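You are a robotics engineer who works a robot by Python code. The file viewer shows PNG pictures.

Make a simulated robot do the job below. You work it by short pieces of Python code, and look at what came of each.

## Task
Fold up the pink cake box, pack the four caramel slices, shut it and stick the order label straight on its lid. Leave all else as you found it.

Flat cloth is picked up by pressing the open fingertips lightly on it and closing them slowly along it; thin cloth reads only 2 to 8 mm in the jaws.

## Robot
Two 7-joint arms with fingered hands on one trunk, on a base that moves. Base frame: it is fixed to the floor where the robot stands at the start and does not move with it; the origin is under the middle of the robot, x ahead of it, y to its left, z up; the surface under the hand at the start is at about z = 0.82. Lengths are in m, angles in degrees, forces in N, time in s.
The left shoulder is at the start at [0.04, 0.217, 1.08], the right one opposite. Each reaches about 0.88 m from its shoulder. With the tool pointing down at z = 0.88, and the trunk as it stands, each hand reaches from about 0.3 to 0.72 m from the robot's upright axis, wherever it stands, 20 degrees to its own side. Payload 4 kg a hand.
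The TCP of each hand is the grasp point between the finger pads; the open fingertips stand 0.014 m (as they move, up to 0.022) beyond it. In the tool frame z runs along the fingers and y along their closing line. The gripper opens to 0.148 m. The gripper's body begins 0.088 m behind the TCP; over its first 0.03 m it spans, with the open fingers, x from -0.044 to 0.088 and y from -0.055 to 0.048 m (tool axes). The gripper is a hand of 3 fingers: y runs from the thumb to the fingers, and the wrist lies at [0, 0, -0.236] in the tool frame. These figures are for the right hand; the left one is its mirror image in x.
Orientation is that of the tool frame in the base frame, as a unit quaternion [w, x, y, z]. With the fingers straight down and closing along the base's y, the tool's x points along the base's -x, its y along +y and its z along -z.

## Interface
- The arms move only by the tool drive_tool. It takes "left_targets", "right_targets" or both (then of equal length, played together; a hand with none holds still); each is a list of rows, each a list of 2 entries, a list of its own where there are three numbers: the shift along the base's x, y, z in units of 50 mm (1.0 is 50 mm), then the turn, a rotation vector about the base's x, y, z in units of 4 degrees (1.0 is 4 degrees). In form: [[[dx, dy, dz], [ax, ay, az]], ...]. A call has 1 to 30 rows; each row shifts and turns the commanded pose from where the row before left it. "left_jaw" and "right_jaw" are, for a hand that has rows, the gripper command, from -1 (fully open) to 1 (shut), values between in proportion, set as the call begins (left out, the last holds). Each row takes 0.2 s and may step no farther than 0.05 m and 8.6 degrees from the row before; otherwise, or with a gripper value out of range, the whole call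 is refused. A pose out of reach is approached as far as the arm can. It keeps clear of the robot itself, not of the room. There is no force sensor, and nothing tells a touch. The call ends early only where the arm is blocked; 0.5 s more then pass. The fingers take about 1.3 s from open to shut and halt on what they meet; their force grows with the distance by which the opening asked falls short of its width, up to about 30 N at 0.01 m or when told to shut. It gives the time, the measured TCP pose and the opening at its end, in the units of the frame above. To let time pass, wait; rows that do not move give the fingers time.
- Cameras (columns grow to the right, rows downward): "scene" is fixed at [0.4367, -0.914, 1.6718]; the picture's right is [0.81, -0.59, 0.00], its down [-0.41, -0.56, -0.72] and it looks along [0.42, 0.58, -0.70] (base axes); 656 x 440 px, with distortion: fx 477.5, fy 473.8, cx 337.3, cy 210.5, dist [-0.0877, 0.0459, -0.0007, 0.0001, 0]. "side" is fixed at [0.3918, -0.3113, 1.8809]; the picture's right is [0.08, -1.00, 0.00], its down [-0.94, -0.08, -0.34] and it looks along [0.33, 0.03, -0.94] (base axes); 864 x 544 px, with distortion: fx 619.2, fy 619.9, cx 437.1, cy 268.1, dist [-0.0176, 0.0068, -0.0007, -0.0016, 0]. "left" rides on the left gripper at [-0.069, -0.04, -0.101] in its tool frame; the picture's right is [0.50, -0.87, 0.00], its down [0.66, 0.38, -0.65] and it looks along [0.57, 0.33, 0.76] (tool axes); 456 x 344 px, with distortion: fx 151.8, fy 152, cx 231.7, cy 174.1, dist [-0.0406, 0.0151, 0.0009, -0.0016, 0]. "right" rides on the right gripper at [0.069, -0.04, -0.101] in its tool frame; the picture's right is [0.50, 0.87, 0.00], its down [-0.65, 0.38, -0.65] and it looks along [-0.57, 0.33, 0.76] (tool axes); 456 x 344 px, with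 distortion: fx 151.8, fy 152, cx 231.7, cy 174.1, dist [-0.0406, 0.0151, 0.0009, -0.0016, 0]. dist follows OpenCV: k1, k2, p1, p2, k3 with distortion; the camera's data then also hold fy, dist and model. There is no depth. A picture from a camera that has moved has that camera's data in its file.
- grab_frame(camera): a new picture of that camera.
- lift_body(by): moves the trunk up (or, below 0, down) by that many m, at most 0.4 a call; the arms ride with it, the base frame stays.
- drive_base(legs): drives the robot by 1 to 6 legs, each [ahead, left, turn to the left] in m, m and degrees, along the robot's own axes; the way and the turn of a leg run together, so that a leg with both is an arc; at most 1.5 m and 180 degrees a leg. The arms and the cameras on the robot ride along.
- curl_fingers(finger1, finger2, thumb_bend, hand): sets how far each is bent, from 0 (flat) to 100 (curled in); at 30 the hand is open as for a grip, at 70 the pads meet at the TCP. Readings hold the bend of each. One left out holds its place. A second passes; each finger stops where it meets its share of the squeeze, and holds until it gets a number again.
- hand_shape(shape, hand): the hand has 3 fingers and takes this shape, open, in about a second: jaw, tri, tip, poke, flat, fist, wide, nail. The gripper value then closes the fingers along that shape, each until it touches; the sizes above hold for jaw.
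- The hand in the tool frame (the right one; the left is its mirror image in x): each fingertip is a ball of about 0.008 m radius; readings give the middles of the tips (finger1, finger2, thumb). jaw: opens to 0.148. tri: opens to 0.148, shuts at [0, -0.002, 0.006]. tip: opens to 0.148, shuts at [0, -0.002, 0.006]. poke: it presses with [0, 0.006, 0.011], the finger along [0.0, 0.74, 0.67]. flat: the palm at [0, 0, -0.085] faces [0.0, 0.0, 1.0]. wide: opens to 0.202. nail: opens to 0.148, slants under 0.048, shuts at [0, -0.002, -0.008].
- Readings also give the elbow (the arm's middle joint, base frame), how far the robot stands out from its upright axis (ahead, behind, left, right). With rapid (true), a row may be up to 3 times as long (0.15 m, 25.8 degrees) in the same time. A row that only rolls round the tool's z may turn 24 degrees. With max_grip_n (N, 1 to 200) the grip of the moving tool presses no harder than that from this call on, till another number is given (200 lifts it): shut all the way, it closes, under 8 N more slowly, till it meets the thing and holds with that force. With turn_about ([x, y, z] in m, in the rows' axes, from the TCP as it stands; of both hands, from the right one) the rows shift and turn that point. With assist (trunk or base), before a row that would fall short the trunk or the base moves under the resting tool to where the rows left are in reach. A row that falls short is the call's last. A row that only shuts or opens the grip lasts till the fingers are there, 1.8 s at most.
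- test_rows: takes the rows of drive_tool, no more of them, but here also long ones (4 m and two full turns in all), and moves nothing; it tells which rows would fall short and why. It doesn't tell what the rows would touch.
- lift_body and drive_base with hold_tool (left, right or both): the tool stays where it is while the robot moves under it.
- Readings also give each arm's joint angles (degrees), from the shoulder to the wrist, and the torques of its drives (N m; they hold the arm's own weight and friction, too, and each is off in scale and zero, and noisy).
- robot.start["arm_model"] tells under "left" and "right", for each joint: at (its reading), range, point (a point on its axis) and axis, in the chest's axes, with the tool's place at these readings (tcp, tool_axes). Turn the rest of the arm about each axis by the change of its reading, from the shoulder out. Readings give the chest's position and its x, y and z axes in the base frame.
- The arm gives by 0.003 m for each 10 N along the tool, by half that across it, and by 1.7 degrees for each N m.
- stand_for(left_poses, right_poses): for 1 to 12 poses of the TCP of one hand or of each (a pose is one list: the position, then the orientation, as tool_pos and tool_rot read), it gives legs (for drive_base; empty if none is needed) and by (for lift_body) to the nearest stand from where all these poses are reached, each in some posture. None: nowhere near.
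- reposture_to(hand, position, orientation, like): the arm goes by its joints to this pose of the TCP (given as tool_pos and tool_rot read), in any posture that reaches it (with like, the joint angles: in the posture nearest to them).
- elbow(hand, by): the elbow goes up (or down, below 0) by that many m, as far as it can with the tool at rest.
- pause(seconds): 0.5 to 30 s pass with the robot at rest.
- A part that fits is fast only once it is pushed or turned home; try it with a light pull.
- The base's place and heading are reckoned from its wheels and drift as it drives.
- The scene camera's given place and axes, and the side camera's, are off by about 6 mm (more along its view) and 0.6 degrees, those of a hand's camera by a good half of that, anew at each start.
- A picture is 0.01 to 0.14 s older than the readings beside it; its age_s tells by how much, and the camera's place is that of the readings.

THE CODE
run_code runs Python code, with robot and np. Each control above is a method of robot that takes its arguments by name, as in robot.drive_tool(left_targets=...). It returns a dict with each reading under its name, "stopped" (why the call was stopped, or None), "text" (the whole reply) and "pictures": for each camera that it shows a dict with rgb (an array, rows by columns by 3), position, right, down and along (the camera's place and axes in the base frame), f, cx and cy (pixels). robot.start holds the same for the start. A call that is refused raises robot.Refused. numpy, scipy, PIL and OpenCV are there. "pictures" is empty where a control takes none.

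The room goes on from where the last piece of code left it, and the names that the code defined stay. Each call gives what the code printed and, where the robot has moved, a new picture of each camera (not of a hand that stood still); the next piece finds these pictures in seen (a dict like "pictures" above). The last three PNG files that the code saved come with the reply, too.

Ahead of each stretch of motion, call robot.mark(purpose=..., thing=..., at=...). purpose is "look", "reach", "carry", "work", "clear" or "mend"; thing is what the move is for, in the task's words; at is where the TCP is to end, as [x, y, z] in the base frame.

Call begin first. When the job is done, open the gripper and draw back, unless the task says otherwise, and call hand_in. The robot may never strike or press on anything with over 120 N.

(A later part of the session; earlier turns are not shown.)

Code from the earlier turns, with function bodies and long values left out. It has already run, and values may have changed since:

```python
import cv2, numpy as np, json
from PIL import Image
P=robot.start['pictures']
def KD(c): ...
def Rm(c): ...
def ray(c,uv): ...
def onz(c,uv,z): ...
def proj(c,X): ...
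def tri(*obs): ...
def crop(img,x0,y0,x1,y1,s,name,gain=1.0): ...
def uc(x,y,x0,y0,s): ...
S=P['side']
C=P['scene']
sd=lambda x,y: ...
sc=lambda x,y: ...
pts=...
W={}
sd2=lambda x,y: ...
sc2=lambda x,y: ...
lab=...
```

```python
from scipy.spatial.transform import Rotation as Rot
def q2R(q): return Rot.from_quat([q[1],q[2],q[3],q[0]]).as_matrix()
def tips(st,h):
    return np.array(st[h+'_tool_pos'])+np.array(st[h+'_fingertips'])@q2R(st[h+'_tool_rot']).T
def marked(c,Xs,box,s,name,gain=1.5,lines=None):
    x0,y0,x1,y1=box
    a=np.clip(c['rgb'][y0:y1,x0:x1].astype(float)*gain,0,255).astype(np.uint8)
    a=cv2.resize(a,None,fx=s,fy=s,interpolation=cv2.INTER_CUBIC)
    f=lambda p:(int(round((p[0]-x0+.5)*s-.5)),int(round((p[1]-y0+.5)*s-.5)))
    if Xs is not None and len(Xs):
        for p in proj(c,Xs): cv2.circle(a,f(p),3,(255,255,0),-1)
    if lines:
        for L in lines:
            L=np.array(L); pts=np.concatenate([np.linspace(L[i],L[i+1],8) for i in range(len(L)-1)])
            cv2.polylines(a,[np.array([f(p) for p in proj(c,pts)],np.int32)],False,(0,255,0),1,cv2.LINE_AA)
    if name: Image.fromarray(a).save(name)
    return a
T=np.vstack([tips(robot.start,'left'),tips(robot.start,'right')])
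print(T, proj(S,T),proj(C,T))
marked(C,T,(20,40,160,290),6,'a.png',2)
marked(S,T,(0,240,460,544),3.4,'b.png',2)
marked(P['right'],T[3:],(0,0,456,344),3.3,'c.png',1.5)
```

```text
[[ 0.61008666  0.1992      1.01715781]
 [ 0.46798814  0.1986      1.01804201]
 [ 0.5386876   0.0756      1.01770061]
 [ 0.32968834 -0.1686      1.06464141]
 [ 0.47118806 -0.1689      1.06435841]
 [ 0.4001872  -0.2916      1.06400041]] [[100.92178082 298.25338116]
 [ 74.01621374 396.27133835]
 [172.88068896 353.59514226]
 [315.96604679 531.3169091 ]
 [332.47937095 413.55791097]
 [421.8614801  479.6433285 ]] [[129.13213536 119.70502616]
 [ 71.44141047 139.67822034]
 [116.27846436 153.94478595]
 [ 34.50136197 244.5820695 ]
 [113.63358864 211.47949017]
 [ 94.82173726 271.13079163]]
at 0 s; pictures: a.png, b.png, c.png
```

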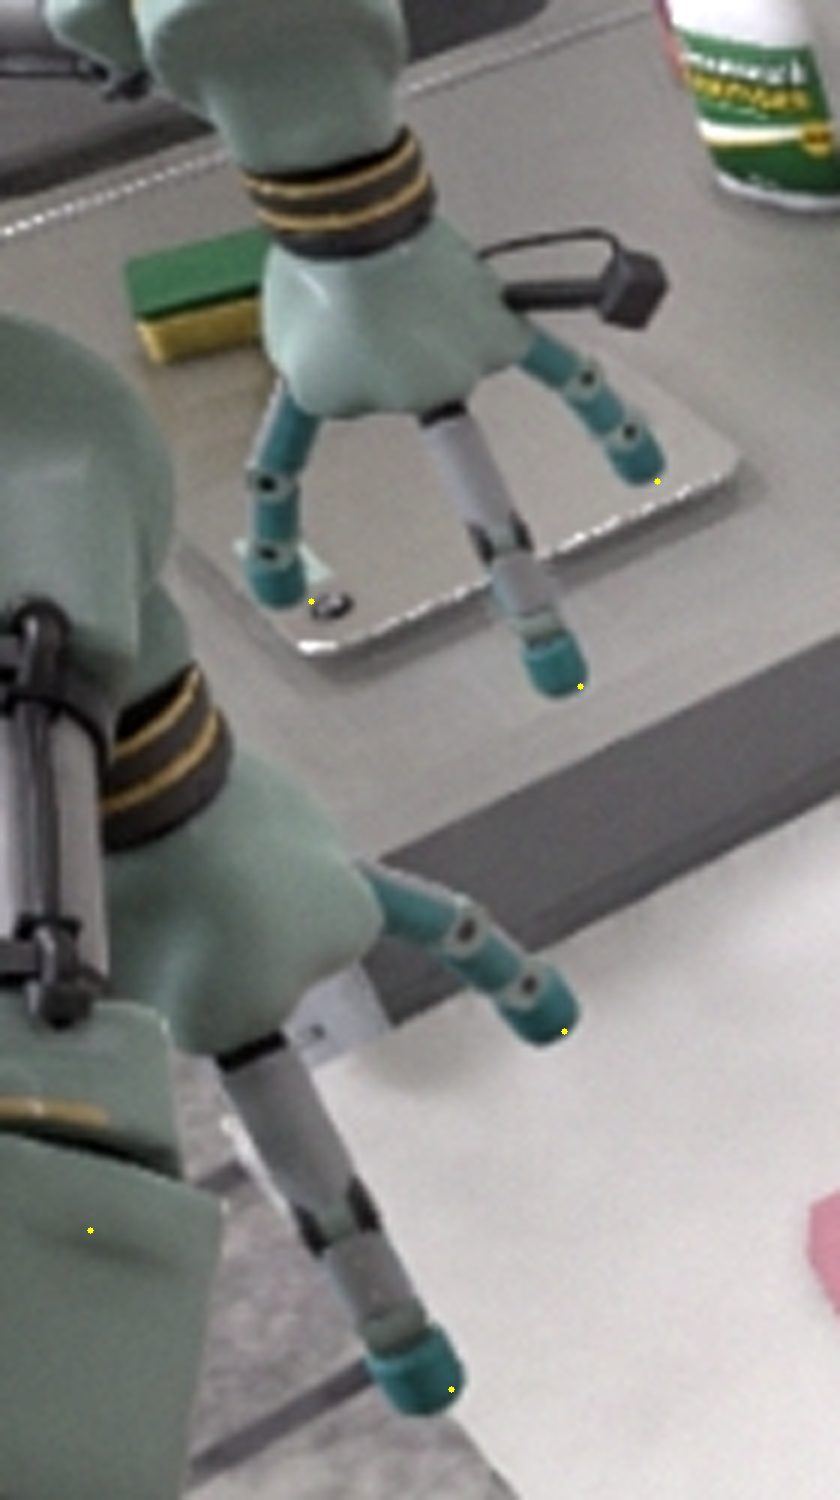

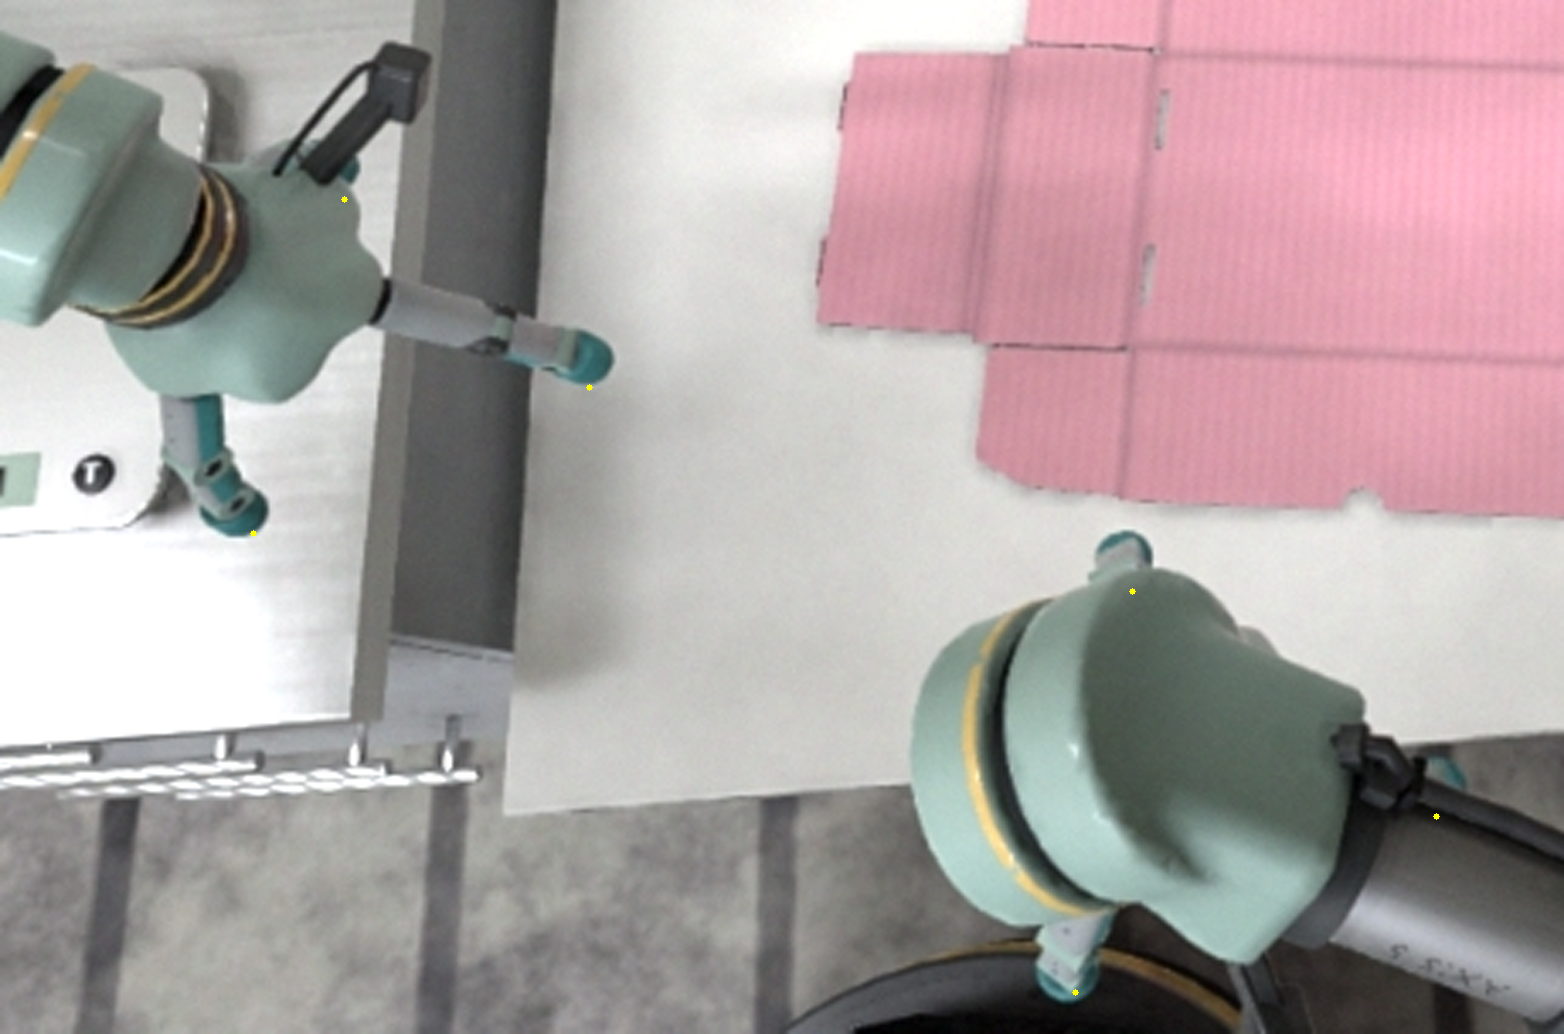

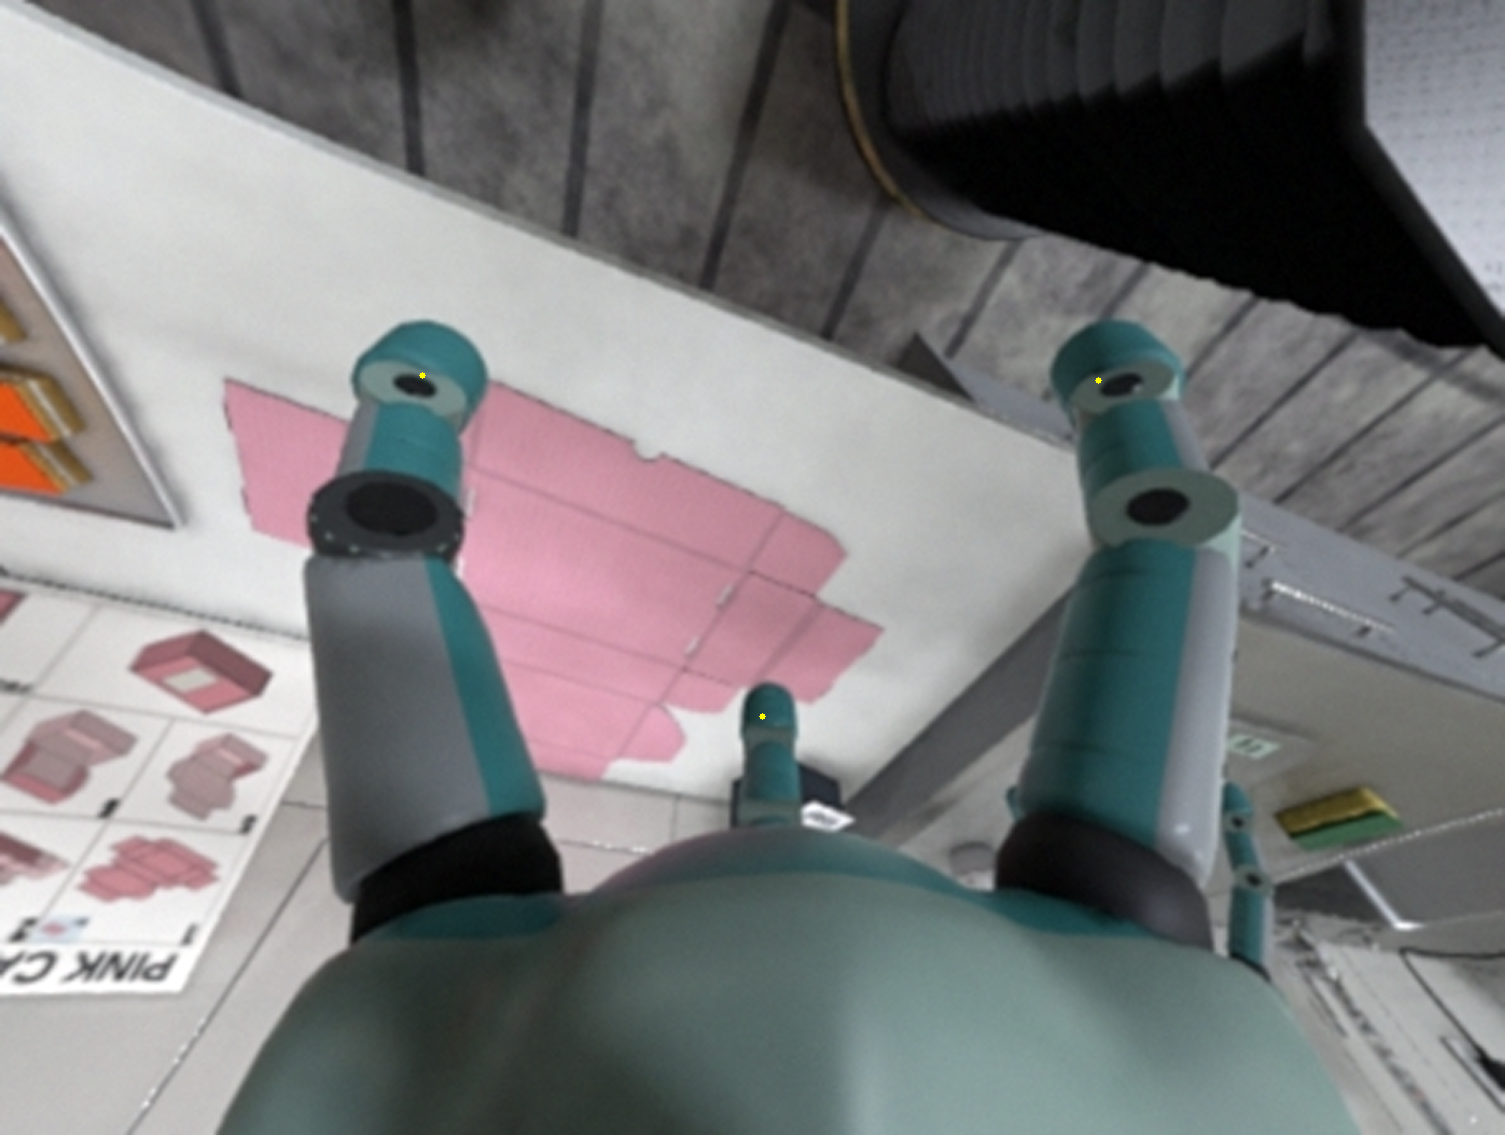

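```python
from scipy.optimize import least_squares
def adj(c,p):
    d=dict(c); R=Rm(c); R2=(Rot.from_rotvec(p[:3]).as_matrix()@R)
    d['right'],d['down'],d['along']=R2; d['position']=np.array(c['position'])+R.T@p[3:6]; return d
known=[] # (cam, X, uv, sigma)
for i,xy in [(0,(640,460)),(1,(280,585)),(2,(557,672)),(4,(545,1015)),(5,(420,1385))]: known.append(('scene',T[i],uc(*xy,20,40,6),0.7))
for i,xy in [(1,(240,512)),(2,(590,358)),(4,(1125,556)),(3,(1068,975))]: known.append(('side',T[i],uc(*xy,0,240,3.4),0.9))
rp={'RinF':(224,378),'RinB':(250,527),'frontL':(783,508),'baseFL':(750,572),'baseBL':(682,668),'earFL':(846,553),'LinF':(884,629),'LoF':(820,598),'slot2':(727,594),'slot1':(692,645)}
names=[k for k in pts if k not in('flapR','lidBL','lidBR')]
def res(v):
    cs={'side':adj(S,v[:6]),'scene':adj(C,v[6:12]),'right':adj(P['right'],v[12:18])}
    z=v[18]; r=[]
    r+=list(v[:3]/.008)+list(v[3:6]/[.005,.005,.01])+list(v[6:9]/.008)+list(v[9:12]/[.005,.005,.01])+list(v[12:15]/.005)+list(v[15:18]/.003)
    for j,k in enumerate(names):
        X=np.r_[v[19+2*j:21+2*j],z]
        r+=list((proj(cs['side'],X)[0]-sd(*pts[k][0]))/.6)+list((proj(cs['scene'],X)[0]-sc(*pts[k][1]))/.6)
        if k in rp: r+=list((proj(cs['right'],X)[0]-uc(*rp[k],0,0,3.3))/.6)
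    for cam,X,uv,s in known: r+=list((proj(cs[cam],X)[0]-uv)/s)
    return np.array(r)
v0=np.r_[np.zeros(18),.825,np.concatenate([W[k][:2] for k in names])]
sol=least_squares(res,v0); v=sol.x
print(v[:19].round(4),np.sqrt(np.mean(sol.fun**2)))
cov=np.linalg.inv(sol.jac.T@sol.jac);print(np.sqrt(np.diag(cov))[18:21])
CORR={'side':v[:6].copy(),'scene':v[6:12].copy(),'right':v[12:18].copy(),'left':np.zeros(6)}
for j,k in enumerate(names): W[k]=np.r_[v[19+2*j:21+2*j],v[18]];print(k,W[k].round(4))
def cam(name,src=None): return adj((src or seen)[name],CORR[name])
def topview(c,z,x0,x1,y0,y1,res_,name,gain=1.5,grid=.05):
    xs=np.arange(x1,x0,-res_);ys=np.arange(y1,y0,-res_)
    YY,XX=np.meshgrid(ys,xs); X=np.c_[XX.ravel(),YY.ravel(),np.full(XX.size,z)]
    uv=proj(c,X).reshape(XX.shape+(2,)).astype(np.float32)
    a=cv2.remap(np.clip(c['rgb']*float(gain),0,255).astype(np.uint8),uv[...,0],uv[...,1],cv2.INTER_CUBIC)
    if grid:
        b=a.copy()
        for x in np.arange(np.ceil(x0/grid)*grid,x1,grid):
            r=int(round((x1-x)/res_));cv2.line(b,(0,r),(a.shape[1],r),(0,255,255),1);cv2.putText(a,'%.2f'%x,(2,r-2),0,.45,(255,255,0));cv2.putText(b,'%.2f'%x,(2,r-2),0,.45,(255,255,0))
        for y in np.arange(np.ceil(y0/grid)*grid,y1,grid):
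            r=int(round((y1-y)/res_));cv2.line(b,(r,0),(r,a.shape[0]),(0,255,255),1);cv2.putText(a,'%.2f'%y,(r+2,12),0,.45,(255,255,0));cv2.putText(b,'%.2f'%y,(r+2,12),0,.45,(255,255,0))
        a=cv2.addWeighted(a,.7,b,.3,0)
    if name: Image.fromarray(a).save(name)
    return a
topview(cam('side',P),v[18],.3,1.15,-.9,.35,.0008,'a.png')
```

```text
[ 9.500e-03  3.300e-03 -1.800e-03  2.800e-03  4.900e-03  1.100e-02
  1.300e-03 -4.600e-03  3.400e-03 -2.000e-03  1.300e-03  1.090e-02
  3.900e-03 -1.600e-03 -3.700e-03 -5.000e-04  2.700e-03 -2.000e-04
  8.191e-01] 0.6383329278833221
[0.00218368 0.00134842 0.00151337]
baseFL [ 0.6028 -0.1092  0.8191]
baseFR [ 0.6135 -0.3533  0.8191]
baseBL [ 0.7619 -0.1033  0.8191]
baseBR [ 0.7741 -0.346   0.8191]
LinF [0.6025 0.0501 0.8191]
LinB [0.7483 0.0574 0.8191]
RinF [ 0.6281 -0.5148  0.8191]
RinB [ 0.7728 -0.5095  0.8191]
LoF [ 0.5991 -0.0317  0.8191]
LoB [ 0.7599 -0.0257  0.8191]
RoF [ 0.6175 -0.4334  0.8191]
RoB [ 0.7766 -0.4267  0.8191]
frontR [ 0.5373 -0.3567  0.8191]
frontL [ 0.5285 -0.117   0.8191]
lidTL [ 0.9941 -0.1038  0.8191]
lidTR [ 1.0031 -0.3272  0.8191]
flapL [ 0.9598 -0.036   0.8191]
earFR [ 0.5586 -0.4292  0.8191]
earFL [ 0.542  -0.0422  0.8191]
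earBR [ 0.835  -0.4172  0.8191]
earBL [ 0.818  -0.0287  0.8191]
slot1 [ 0.7249 -0.1109  0.8191]
slot2 [ 0.6406 -0.1138  0.8191]
slot3 [ 0.7354 -0.3432  0.8191]
slot4 [ 0.652  -0.3472  0.8191]
at 0 s; pictures: a.png
```

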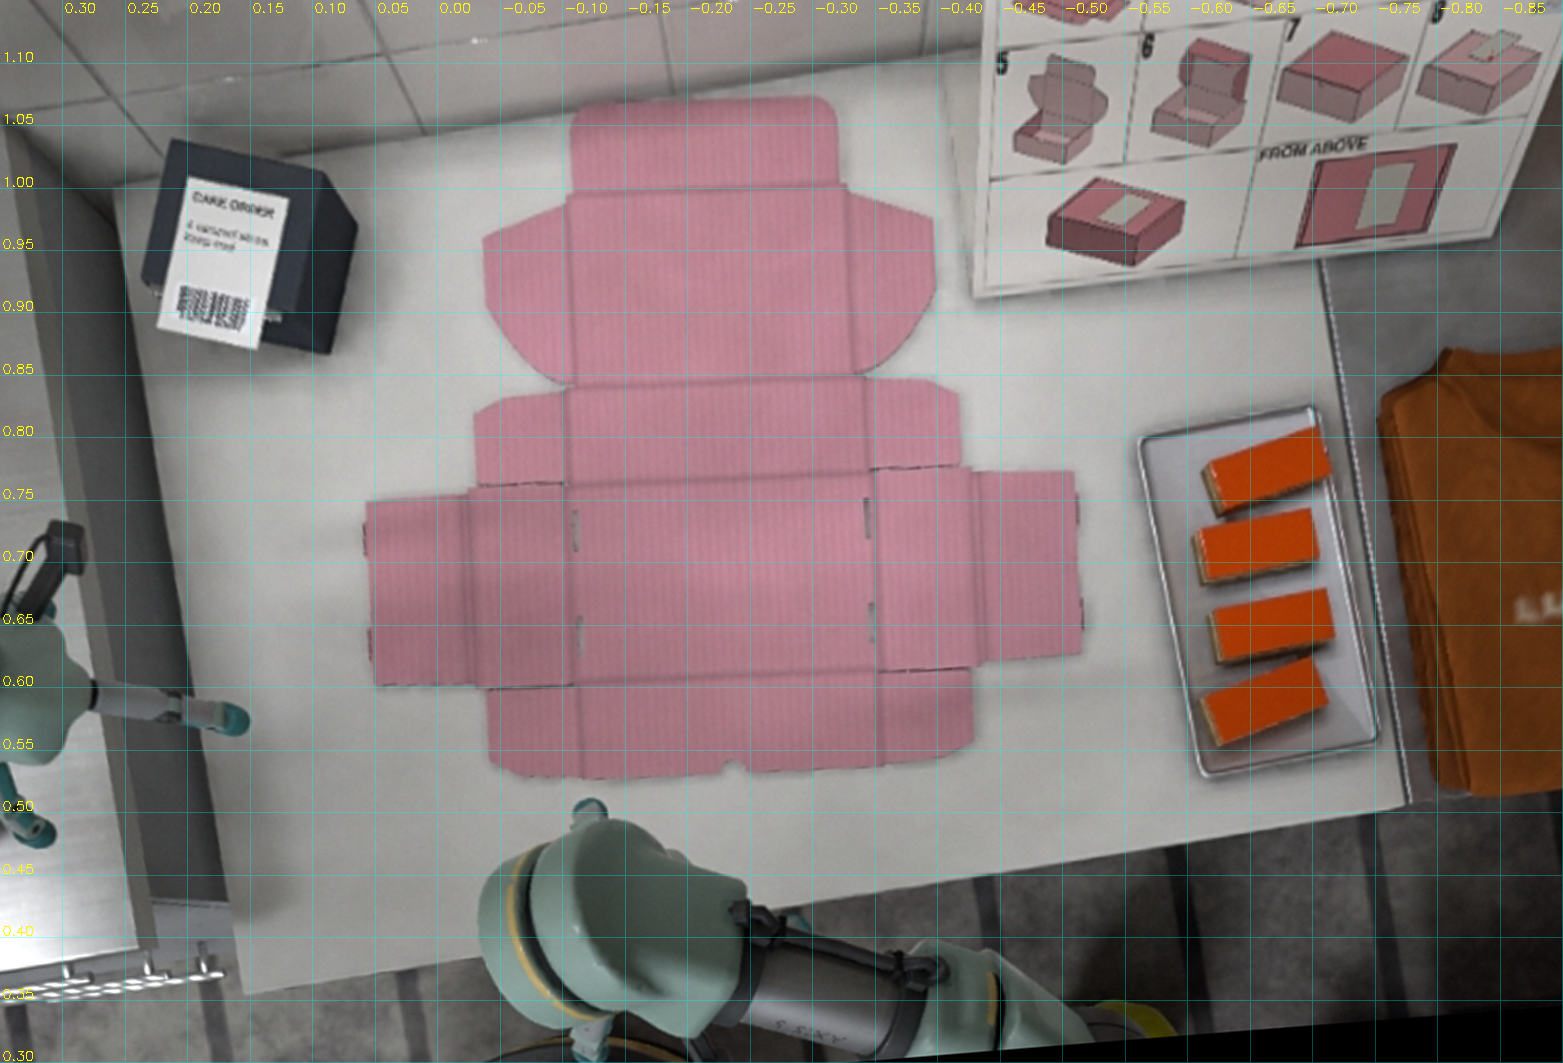

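```python
crop(S['rgb'],200,420,864,544,2.3,'a.png',2.5)
crop(P['right']['rgb'],0,0,456,170,3.4,'b.png',2.5)
a=marked(C,None,(0,200,300,440),3,None,2.8); b=marked(P['left'],None,(0,0,456,344),2,None,2)
h=max(a.shape[0],b.shape[0]); pad=lambda x:np.pad(x,((0,h-x.shape[0]),(0,0),(0,0)))
Image.fromarray(np.hstack([pad(a),pad(b)])).save('c.png')
cR=cam('right',P)
for uv in [(885,90),(900,140),(1000,205),(1200,280),(1400,335),(1490,350)]:
    o,d=ray(cR,uc(*uv,0,0,3.3)); t=-(o[:2]@d[:2])/(d[:2]@d[:2]); p=o+t*d; print(uv,p.round(3),np.linalg.norm(p[:2]).round(3))
print(onz(cam('side',P),(595,530),0),onz(cam('side',P),(595,530),.3),proj(cam('side',P),robot.start['right_elbow']))
```

```text
(885, 90) [ 0.013  0.016 -0.991] 0.02
(900, 140) [ 0.119  0.079 -0.679] 0.143
(1000, 205) [0.215 0.079 0.291] 0.229
(1200, 280) [0.233 0.074 0.751] 0.245
(1400, 335) [0.232 0.075 0.901] 0.244
(1490, 350) [0.23  0.075 0.936] 0.242
[ 0.29828929 -0.75874422  0.        ] [ 0.31319153 -0.68737082  0.3       ] [[570.34366206 593.25891343]]
at 0 s; pictures: a.png, b.png, c.png
```

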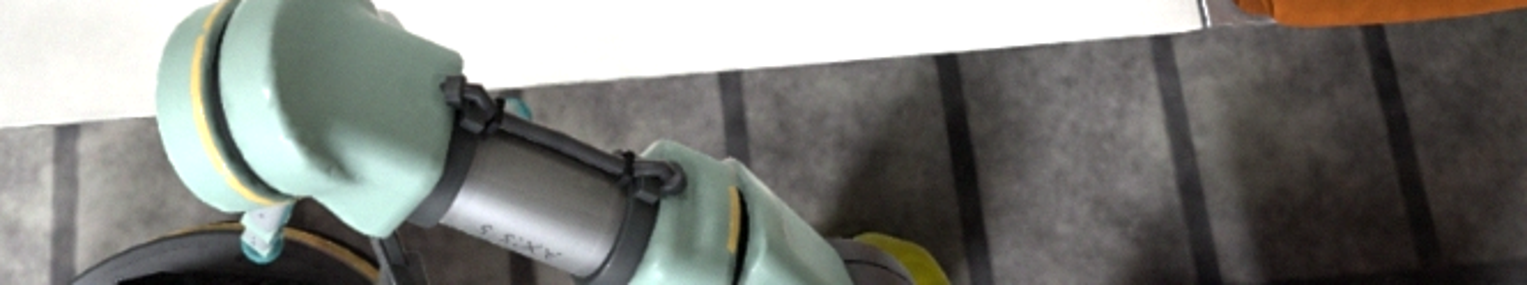

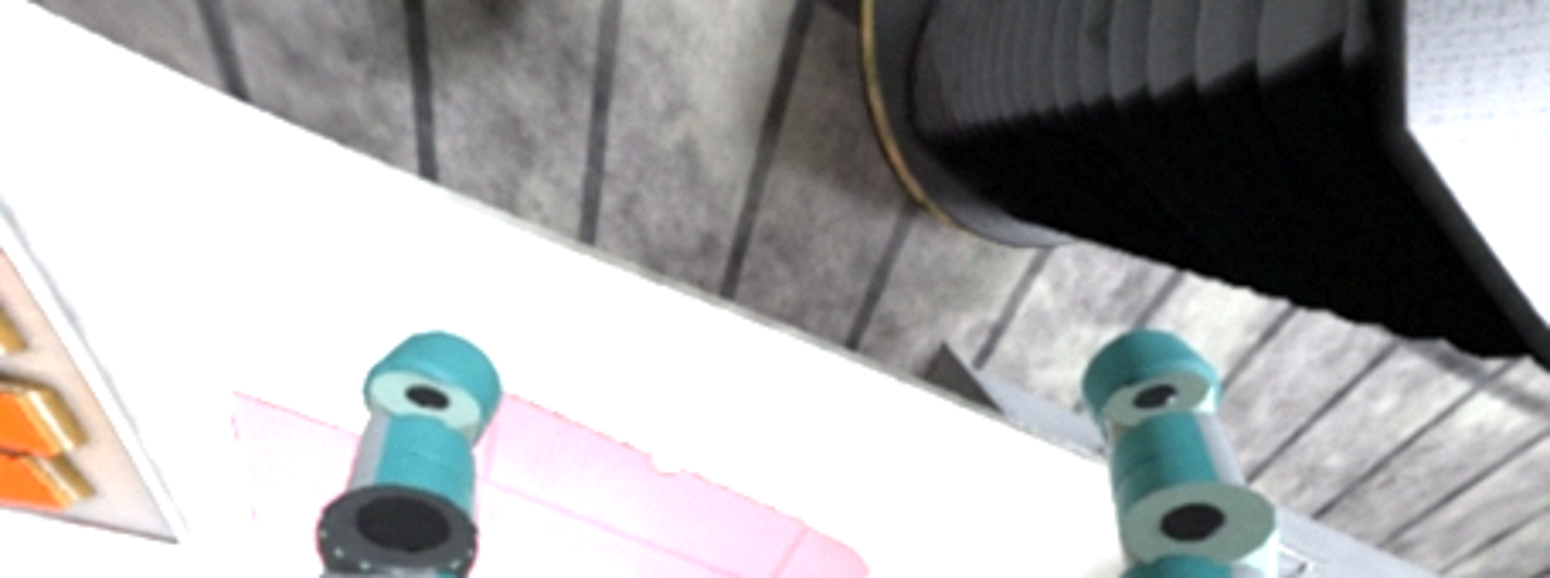

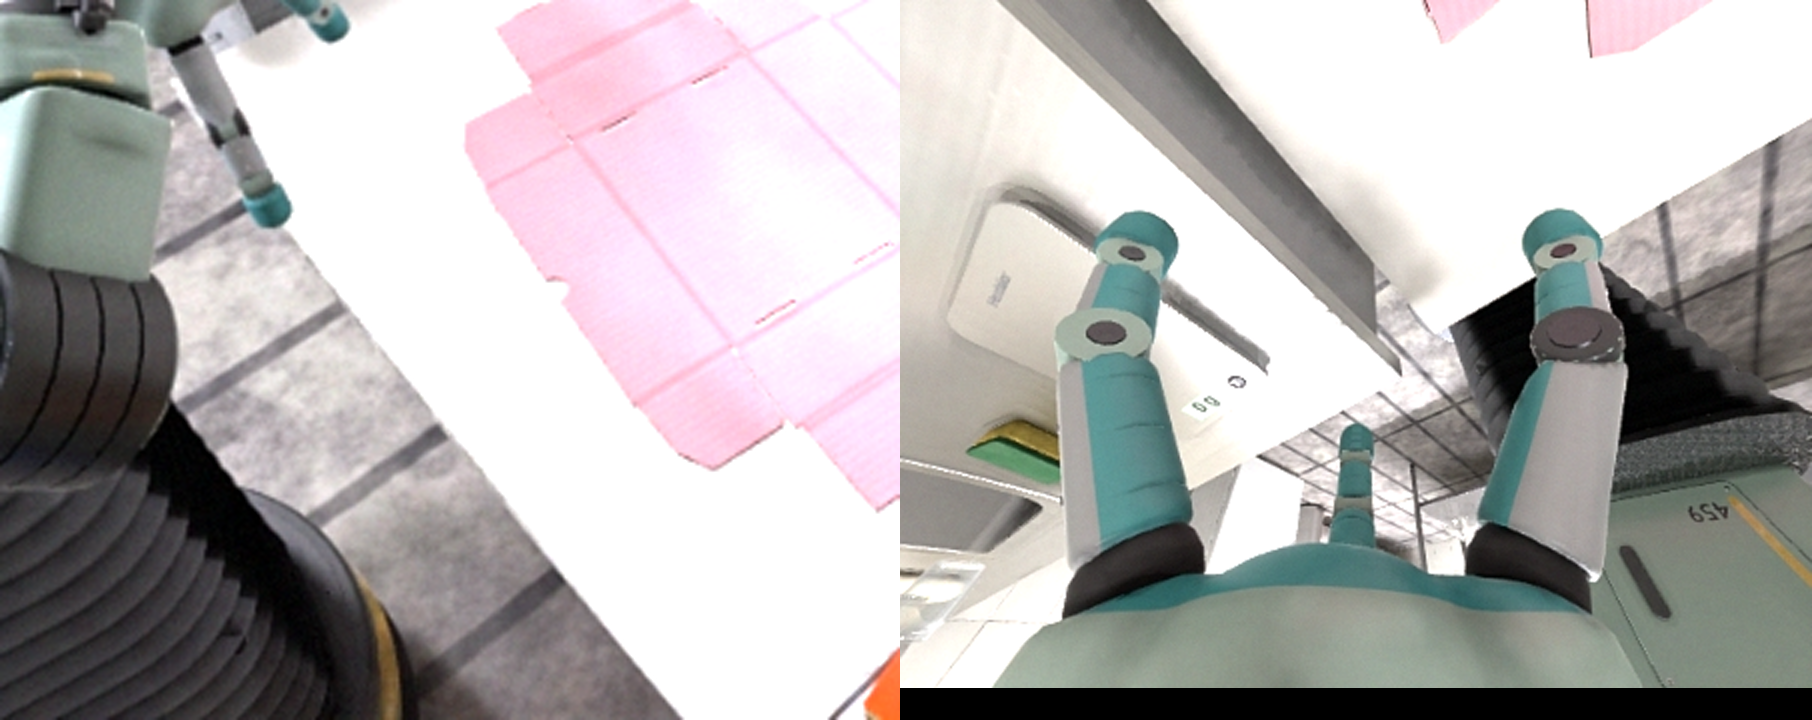

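```python
cS=cam('side',P);cC=cam('scene',P);cL=cam('left',P)
def warp(c,z,x0,x1,y0,y1,r,gain):
    xs=np.arange(x1,x0,-r);ys=np.arange(y1,y0,-r)
    YY,XX=np.meshgrid(ys,xs); X=np.c_[XX.ravel(),YY.ravel(),np.full(XX.size,z)]
    Xc=(X-c['position'])@Rm(c).T
    ok=(Xc[:,2]>0.35*np.linalg.norm(Xc,axis=1)).reshape(XX.shape)
    a=topview(c,z,x0,x1,y0,y1,r,None,gain,.1); a[~ok]//=4; return a
ims=[warp(c,0,-.4,.8,-1.1,.4,.002,2.5) for c in (cS,cR,cC,cL)]
Image.fromarray(np.vstack([np.hstack(ims[:2]),np.hstack(ims[2:])])).save('a.png')
crop(S['rgb'],520,480,660,544,10,'b.png',3)
```

```text
at 0 s; pictures: a.png, b.png
```

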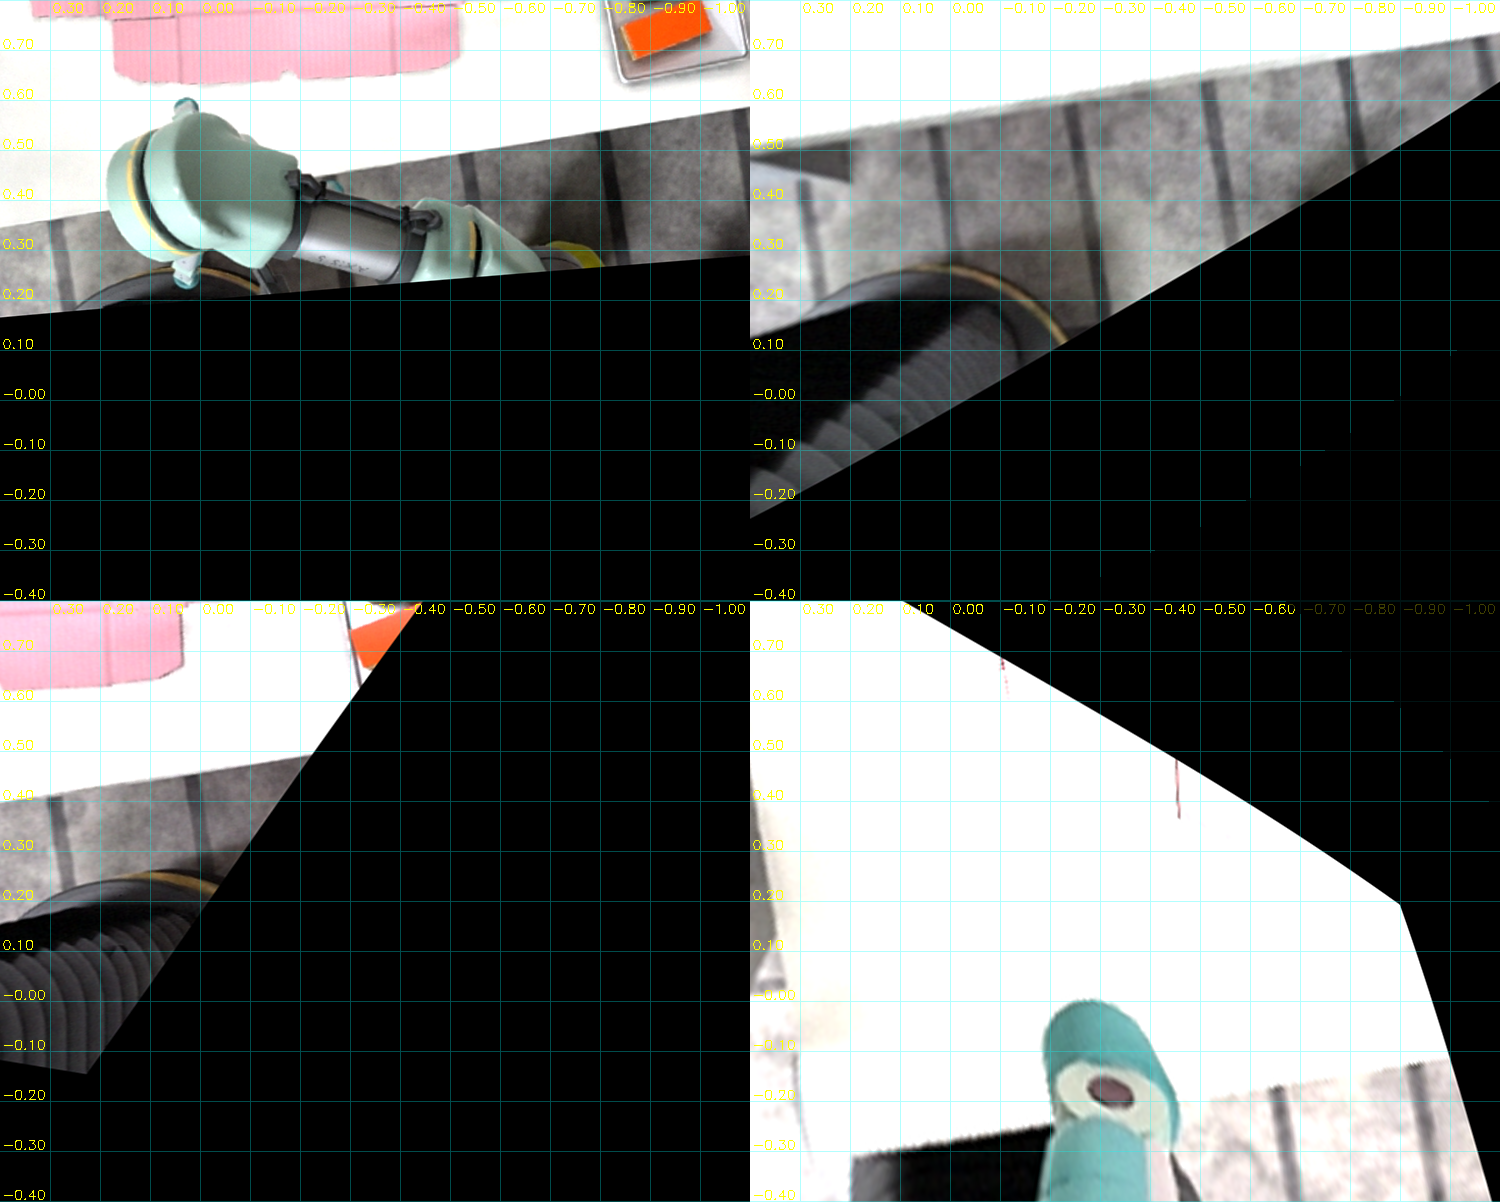

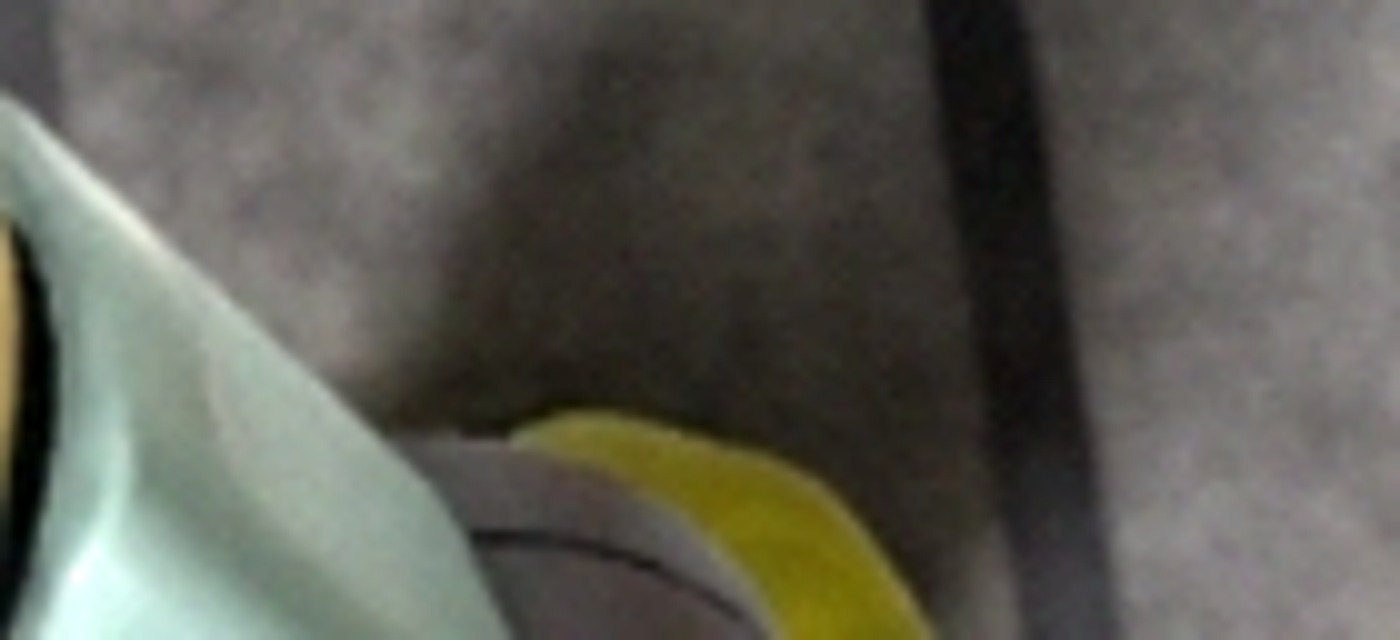

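```python
AM=robot.start['arm_model']
def rv(ax,deg): 
    ax=np.array(ax,float); return Rot.from_rotvec(ax/np.linalg.norm(ax)*np.radians(deg)).as_matrix()
def fk(h,q,full=False):
    m=AM[h]; R=np.eye(3); t=np.zeros(3); ps=[];axs=[]
    for i in range(7):
        p=np.array(m['point'][i]);a=np.array(m['axis'][i])
        ps.append(R@p+t);axs.append(R@a)
        Ri=rv(a,q[i]-m['at'][i]); t=R@(p-Ri@p)+t; R=R@Ri
    pos=R@np.array(m['tcp'])+t; Rt=R@np.array(m['tool_axes']).T
    return (pos,Rt,np.array(ps),np.array(axs)) if full else (pos,Rt)
def ik(h,pos,R,chest,q0,w=0.02,qn=None):
    cp,cR_=chest; p=cR_.T@(np.array(pos)-cp); Rr=cR_.T@R
    lo,hi=np.array(AM[h]['range']).T; q=np.clip(np.array(q0,float),lo+2,hi-2); qn=q.copy() if qn is None else np.array(qn)
    for it in range(60):
        a,b,ps,axs=fk(h,q,True)
        e=np.r_[p-a,0.2*Rot.from_matrix(Rr@b.T).as_rotvec()]
        J=np.vstack([np.cross(axs,a-ps).T,0.2*axs.T])
        Jp=J.T@np.linalg.inv(J@J.T+1e-4*np.eye(6))
        dq=Jp@e+(np.eye(7)-Jp@J)@(np.radians(qn-q)*w)
        n=np.abs(dq).max(); dq*=min(1,.25/max(n,1e-9))
        q=np.clip(q+np.degrees(dq),lo+2,hi-2)
        if np.linalg.norm(e)<2e-4: break
    return q,np.linalg.norm(e)
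RD=np.array([[-1,0,0],[0,1,0],[0,0,-1.]])
FANG={'right':[30,150,-90],'left':[150,30,-90]}  # finger azimuth in the tool frame
def handR(h,fi,az,tilt=0,side=0):
    """finger fi points (closes) toward azimuth az; hand leaned back by tilt so that z points toward az"""
    a=np.radians(FANG[h][fi]); d=-(RD@np.array([np.cos(a),np.sin(a),0])); cur=np.degrees(np.arctan2(d[1],d[0]))
    R=rv([0,0,1],az-cur)@RD; f=np.array([np.cos(np.radians(az)),np.sin(np.radians(az)),0])
    R=rv(np.cross([0,0,-1],f),tilt)@R
    return rv(f,side)@R if side else R
B0=np.array([0.688,-0.228,0.819]); BY=2.65
def bx(u,v,w=0): return B0+rv([0,0,1],BY)@np.array([u,v,w])
q0={h:robot.start[h+'_joint angles'] for h in('left','right')}
for stand in [(0.14,-0.16,0),(0.14,-0.2,0)]:
    ch=(np.array([stand[0],stand[1],1.08]),rv([0,0,1],stand[2])); print(stand)
    for nm,h,p,az,tl in [('front','right',bx(-.14,-.05),2,15),('front','left',bx(-.14,.05),2,15),('hold','left',bx(0,.06),-88,25),('hold','right',bx(0,-.06),92,25),('side','right',bx(0,-.27),92,20),('side','left',bx(0,.27),-88,20),('flap','left',bx(.25,.17),-88,20),('flap','right',bx(.25,-.17),92,20),('back','left',bx(.14,.1,.02),-130,20),('back','right',bx(.14,-.1,.02),130,20),('slice','right',[.76,-.64,.84],10,0)]:
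        out=[]
        for fi in range(3):
            q,e=ik(h,p,handR(h,fi,az,tl),ch,q0[h]); out.append((q.round().astype(int).tolist(),round(e,3)))
        print(nm,h,out)
```

```text
(0.14, -0.16, 0)
front right [([83, 36, -89, 131, -148, 113, 116], np.float64(0.0)), ([97, 34, -107, 131, -137, 94, 10], np.float64(0.0)), ([56, 32, -53, 134, -162, 155, 170], np.float64(0.155))]
front left [([78, 9, -84, 117, -160, 130, 119], np.float64(0.0)), ([90, 9, -97, 117, -141, 108, 16], np.float64(0.0)), ([100, 7, -108, 117, -130, 91, -93], np.float64(0.0))]
hold left [([78, 21, -79, 83, -115, 86, 6], np.float64(0.0)), ([84, 21, -89, 83, -105, 78, -111], np.float64(0.0)), ([92, 21, -104, 84, -91, 65, -170], np.float64(0.204))]
hold right [([80, 37, -82, 84, -105, 88, -13], np.float64(0.0)), ([52, 19, -24, 86, -162, 146, 170], np.float64(0.105)), ([71, 35, -67, 84, -119, 100, 103], np.float64(0.0))]
side right [([85, 50, -89, 69, -102, 97, -45], np.float64(0.0)), ([59, 40, -32, 69, -160, 139, 170], np.float64(0.005)), ([78, 50, -76, 69, -112, 104, 73], np.float64(0.0))]
side left [([81, 45, -84, 89, -109, 90, -13], np.float64(0.0)), ([88, 45, -95, 89, -101, 83, -131], np.float64(0.0)), ([96, 44, -107, 90, -91, 74, -170], np.float64(0.277))]
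flap left [([87, 6, -96, 18, -88, 85, -43], np.float64(0.081)), ([87, 1, -98, 6, -84, 88, -170], np.float64(0.081)), ([85, 12, -88, 23, -83, 87, -170], np.float64(0.454))]
flap right [([87, 15, -91, 18, -93, 89, -55], np.float64(0.099)), ([84, 14, -74, 18, -119, 97, 170], np.float64(0.112)), ([84, 17, -82, 24, -104, 82, 71], np.float64(0.089))]
back left [([92, -1, -107, 20, -85, 102, -82], np.float64(0.05)), ([91, 1, -104, 24, -85, 100, -170], np.float64(0.147)), ([90, -8, -107, 4, -89, 110, 27], np.float64(0.05))]
back right [([90, 3, -107, 7, -92, 113, -103], np.float64(0.049)), ([89, 9, -89, 18, -111, 114, 143], np.float64(0.046)), ([90, 2, -103, 4, -98, 115, 15], np.float64(0.048))]
slice right [([90, 35, -94, 24, -121, 108, 5], np.float64(0.0)), ([91, 35, -101, 25, -114, 105, -114], np.float64(0.0)), ([87, 35, -80, 24, -135, 112, 123], np.float64(0.0))]
(0.14, -0.2, 0)
front right [([83, 29, -90, 129, -149, 114, 120], np.float64(0.0)), ([97, 27, -106, 129, -136, 94, 14], np.float64(0.0)), ([59, 26, -56, 132, -162, 157, 170], np.float64(0.171))]
front left [([77, 16, -83, 122, -160, 129, 118], np.float64(0.0)), ([90, 16, -97, 122, -142, 108, 15], np.float64(0.0)), ([100, 13, -109, 122, -131, 91, -94], np.float64(0.0))]
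hold left [([78, 26, -79, 86, -113, 87, 3], np.float64(0.0)), ([84, 27, -89, 86, -104, 78, -114], np.float64(0.0)), ([92, 26, -103, 86, -91, 66, -170], np.float64(0.216))]
hold right [([80, 32, -82, 84, -107, 87, -9], np.float64(0.0)), ([51, 15, -24, 87, -162, 145, 170], np.float64(0.124)), ([71, 30, -67, 84, -121, 100, 107], np.float64(0.0))]
side right [([84, 48, -88, 73, -103, 95, -38], np.float64(0.0)), ([57, 36, -30, 73, -162, 142, 170], np.float64(0.023)), ([77, 48, -74, 73, -114, 103, 80], np.float64(0.0))]
side left [([82, 49, -85, 87, -107, 91, -19], np.float64(0.0)), ([88, 49, -95, 87, -99, 84, -137], np.float64(0.0)), ([95, 48, -107, 88, -91, 76, -170], np.float64(0.3))]
flap left [([88, 9, -96, 18, -87, 86, -47], np.float64(0.08)), ([87, 5, -98, 9, -84, 86, -170], np.float64(0.078)), ([85, 15, -88, 23, -82, 88, -170], np.float64(0.465))]
flap right [([87, 12, -91, 18, -94, 88, -53], np.float64(0.096)), ([84, 11, -73, 18, -120, 97, 170], np.float64(0.115)), ([84, 14, -82, 24, -105, 82, 74], np.float64(0.087))]
back left [([92, 2, -108, 21, -85, 104, -86], np.float64(0.046)), ([91, 4, -105, 22, -87, 103, -169], np.float64(0.161)), ([90, -5, -108, 4, -89, 112, 22], np.float64(0.046))]
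back right [([90, -1, -106, 4, -92, 113, -101], np.float64(0.05)), ([89, -1, -89, 4, -112, 116, 138], np.float64(0.047)), ([90, -1, -101, 4, -98, 114, 18], np.float64(0.048))]
slice right [([91, 38, -96, 39, -118, 106, 18], np.float64(0.0)), ([95, 37, -108, 40, -107, 101, -100], np.float64(0.0)), ([86, 38, -78, 39, -137, 114, 133], np.float64(0.0))]
at 0 s; pictures: none, as the robot has not moved
```

```python
from scipy.spatial.transform import Slerp
ST=robot.start
def meas(h,st=None):
    st=st or ST; return np.array(st[h+'_tool_pos'],float), q2R(st[h+'_tool_rot'])
CMD={h:meas(h) for h in('left','right')}
def sync(h=None):
    for k in ([h] if h else ('left','right')): CMD[k]=meas(k)
def ang(A,B): return np.degrees(np.linalg.norm(Rot.from_matrix(A@B.T).as_rotvec()))
def interp(wps,n,ease=False):
    """wps: list of (p,R); n poses evenly along them (first is excluded)"""
    c=[0]
    for a,b in zip(wps,wps[1:]): c.append(c[-1]+max(np.linalg.norm(b[0]-a[0])/.05,ang(b[1],a[1])/8.6,1e-6))
    c=np.array(c); s=np.arange(1,n+1)/n
    if ease: s=0.5*s+0.5*(0.5-0.5*np.cos(np.pi*s))
    s=np.clip(s*c[-1],0,c[-1]); sl=Slerp(c,Rot.from_matrix([w[1] for w in wps])); ps=np.array([w[0] for w in wps])
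    return [(np.array([np.interp(t,c,ps[:,k]) for k in range(3)]),sl(t).as_matrix()) for t in s]
def cost(wps): return sum(max(np.linalg.norm(b[0]-a[0])/.05,ang(b[1],a[1])/8.6) for a,b in zip(wps,wps[1:]))
def plan(h,wps,speed=.7,n=None,ease=True,start=None):
    w=[start or CMD[h]]+list(wps); return interp(w,n or max(1,int(np.ceil(cost(w)/speed))),ease)
def torows(h,poses,start=None):
    p,R=start or CMD[h]; rows=[]
    for p2,R2 in poses:
        rows.append([((p2-p)/.05).tolist(),(np.degrees(Rot.from_matrix(R2@R.T).as_rotvec())/4).tolist()]); p,R=p2,R2
    return rows
def jaw(o): return float(np.clip(1-2*o/.148,-1,1))
def report(hs=('left','right')):
    for h in hs:
        p,R=meas(h); print(h,'pos',p.round(4),'err',((p-CMD[h][0])*1000).round(1),'ang %.1f'%ang(R,CMD[h][1]),'open',ST[h+'_opening'],'bend',ST[h+'_bend'],'q',ST[h+'_joint angles'],'\n   tips',np.round(ST[h+'_fingertips'],4).tolist(),'tq',ST[h+'_joint torques'])
def go(left=None,right=None,lo=None,ro=None,quiet=False,**kw):
    global ST
    n=max(len(left or []),len(right or [])); L={}
    for h,ps in(('left',left),('right',right)):
        if ps: L[h]=list(ps)+[ps[-1]]*(n-len(ps))
    for i in range(0,n,30):
        a=dict(kw)
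        for h in L: a[h+'_targets']=torows(h,L[h][i:i+30])
        if i==0:
            if lo is not None: a['left_jaw']=jaw(lo)
            if ro is not None: a['right_jaw']=jaw(ro)
        ST=robot.drive_tool(**a)
        for h in L: CMD[h]=L[h][i:i+30][-1]
        if ST['stopped']:
            print('STOPPED',ST['stopped']); report(L.keys())
            for h in L: sync(h)
            return False
    if not quiet: report(L.keys())
    return True
def test(left=None,right=None):
    n=max(len(left or []),len(right or [])); a={}
    for h,ps in(('left',left),('right',right)):
        if ps: a[h+'_targets']=torows(h,(list(ps)+[ps[-1]]*(n-len(ps)))[:30])
    r=robot.test_rows(**a); print(r['text'])
def mark(p,t,at): robot.mark(purpose=p,thing=t,at=[round(float(x),3) for x in at])
Rr=handR('right',1,BY,10); Rl=rv([1,0,0],-15)@RD
print(Rl[:,2])
pr=plan('right',[(np.array([.39,-.10,.93]),Rr)],speed=.72); pl=plan('left',[(np.array([.55,.06,.95]),Rl)],n=len(pr))
print(len(pr)); test(pl,pr)
```

```text
[ 0.         -0.25881905 -0.96592583]
25
every row is in reach
left fingertips at the last pose, as now bent (base frame): [[0.62, 0.098, 0.935], [0.478, 0.098, 0.935], [0.549, -0.02, 0.967]]
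right fingertips at the last pose, as now bent (base frame): [[0.434, -0.168, 0.932], [0.31, -0.103, 0.911], [0.428, -0.027, 0.932]]
at 0 s; pictures: scene, side
```

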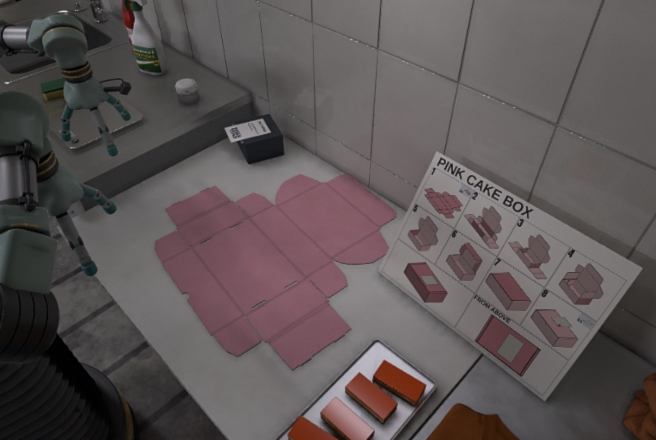

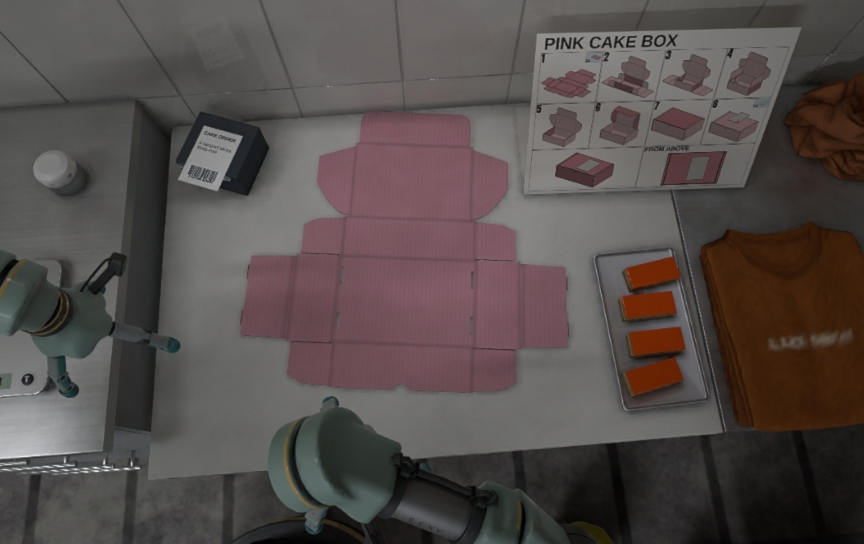

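```python
mark('reach','front wall of the pink cake box',[.39,-.10,.93])
ST=robot.hand_shape(shape='nail',hand='right'); print(ST['right_fingertips'],ST['right_bend'],ST['right_opening'])
go(pl,pr,lo=.08,ro=.042)
```

```text
[[0.0707, 0.041, 0.0059], [-0.0708, 0.0407, 0.0059], [0.0002, -0.082, 0.0064]] [30.0, 30.0, 30.0] 0.1478
left pos [0.5485 0.0603 0.9517] err [-1.5  0.3  1.7] ang 0.1 open 0.0797 bend [49.0, 49.0, 48.0] q [100.6, 24.9, -88.5, 83.7, -105.1, 101.1, -61.8] 
   tips [[-0.0407, 0.0233, 0.0052], [0.0414, 0.0243, 0.0055], [-0.0003, -0.0485, 0.0064]] tq [18.43, 1.29, 6.61, 0.85, 0.43, -0.27, -0.01]
right pos [ 0.39   -0.0988  0.9317] err [0.  1.2 1.7] ang 0.3 open 0.0416 bend [63.0, 63.0, 51.0] q [107.3, 31.4, -92.0, 130.0, -117.3, 104.9, 2.8] 
   tips [[0.0245, 0.0151, -0.0083], [-0.0251, 0.0147, -0.0081], [0.0003, -0.0289, -0.0089]] tq [12.24, -1.12, 3.76, -0.54, 0.05, -0.05, 0.08]
at 7 s; pictures: scene, right, left, side
```

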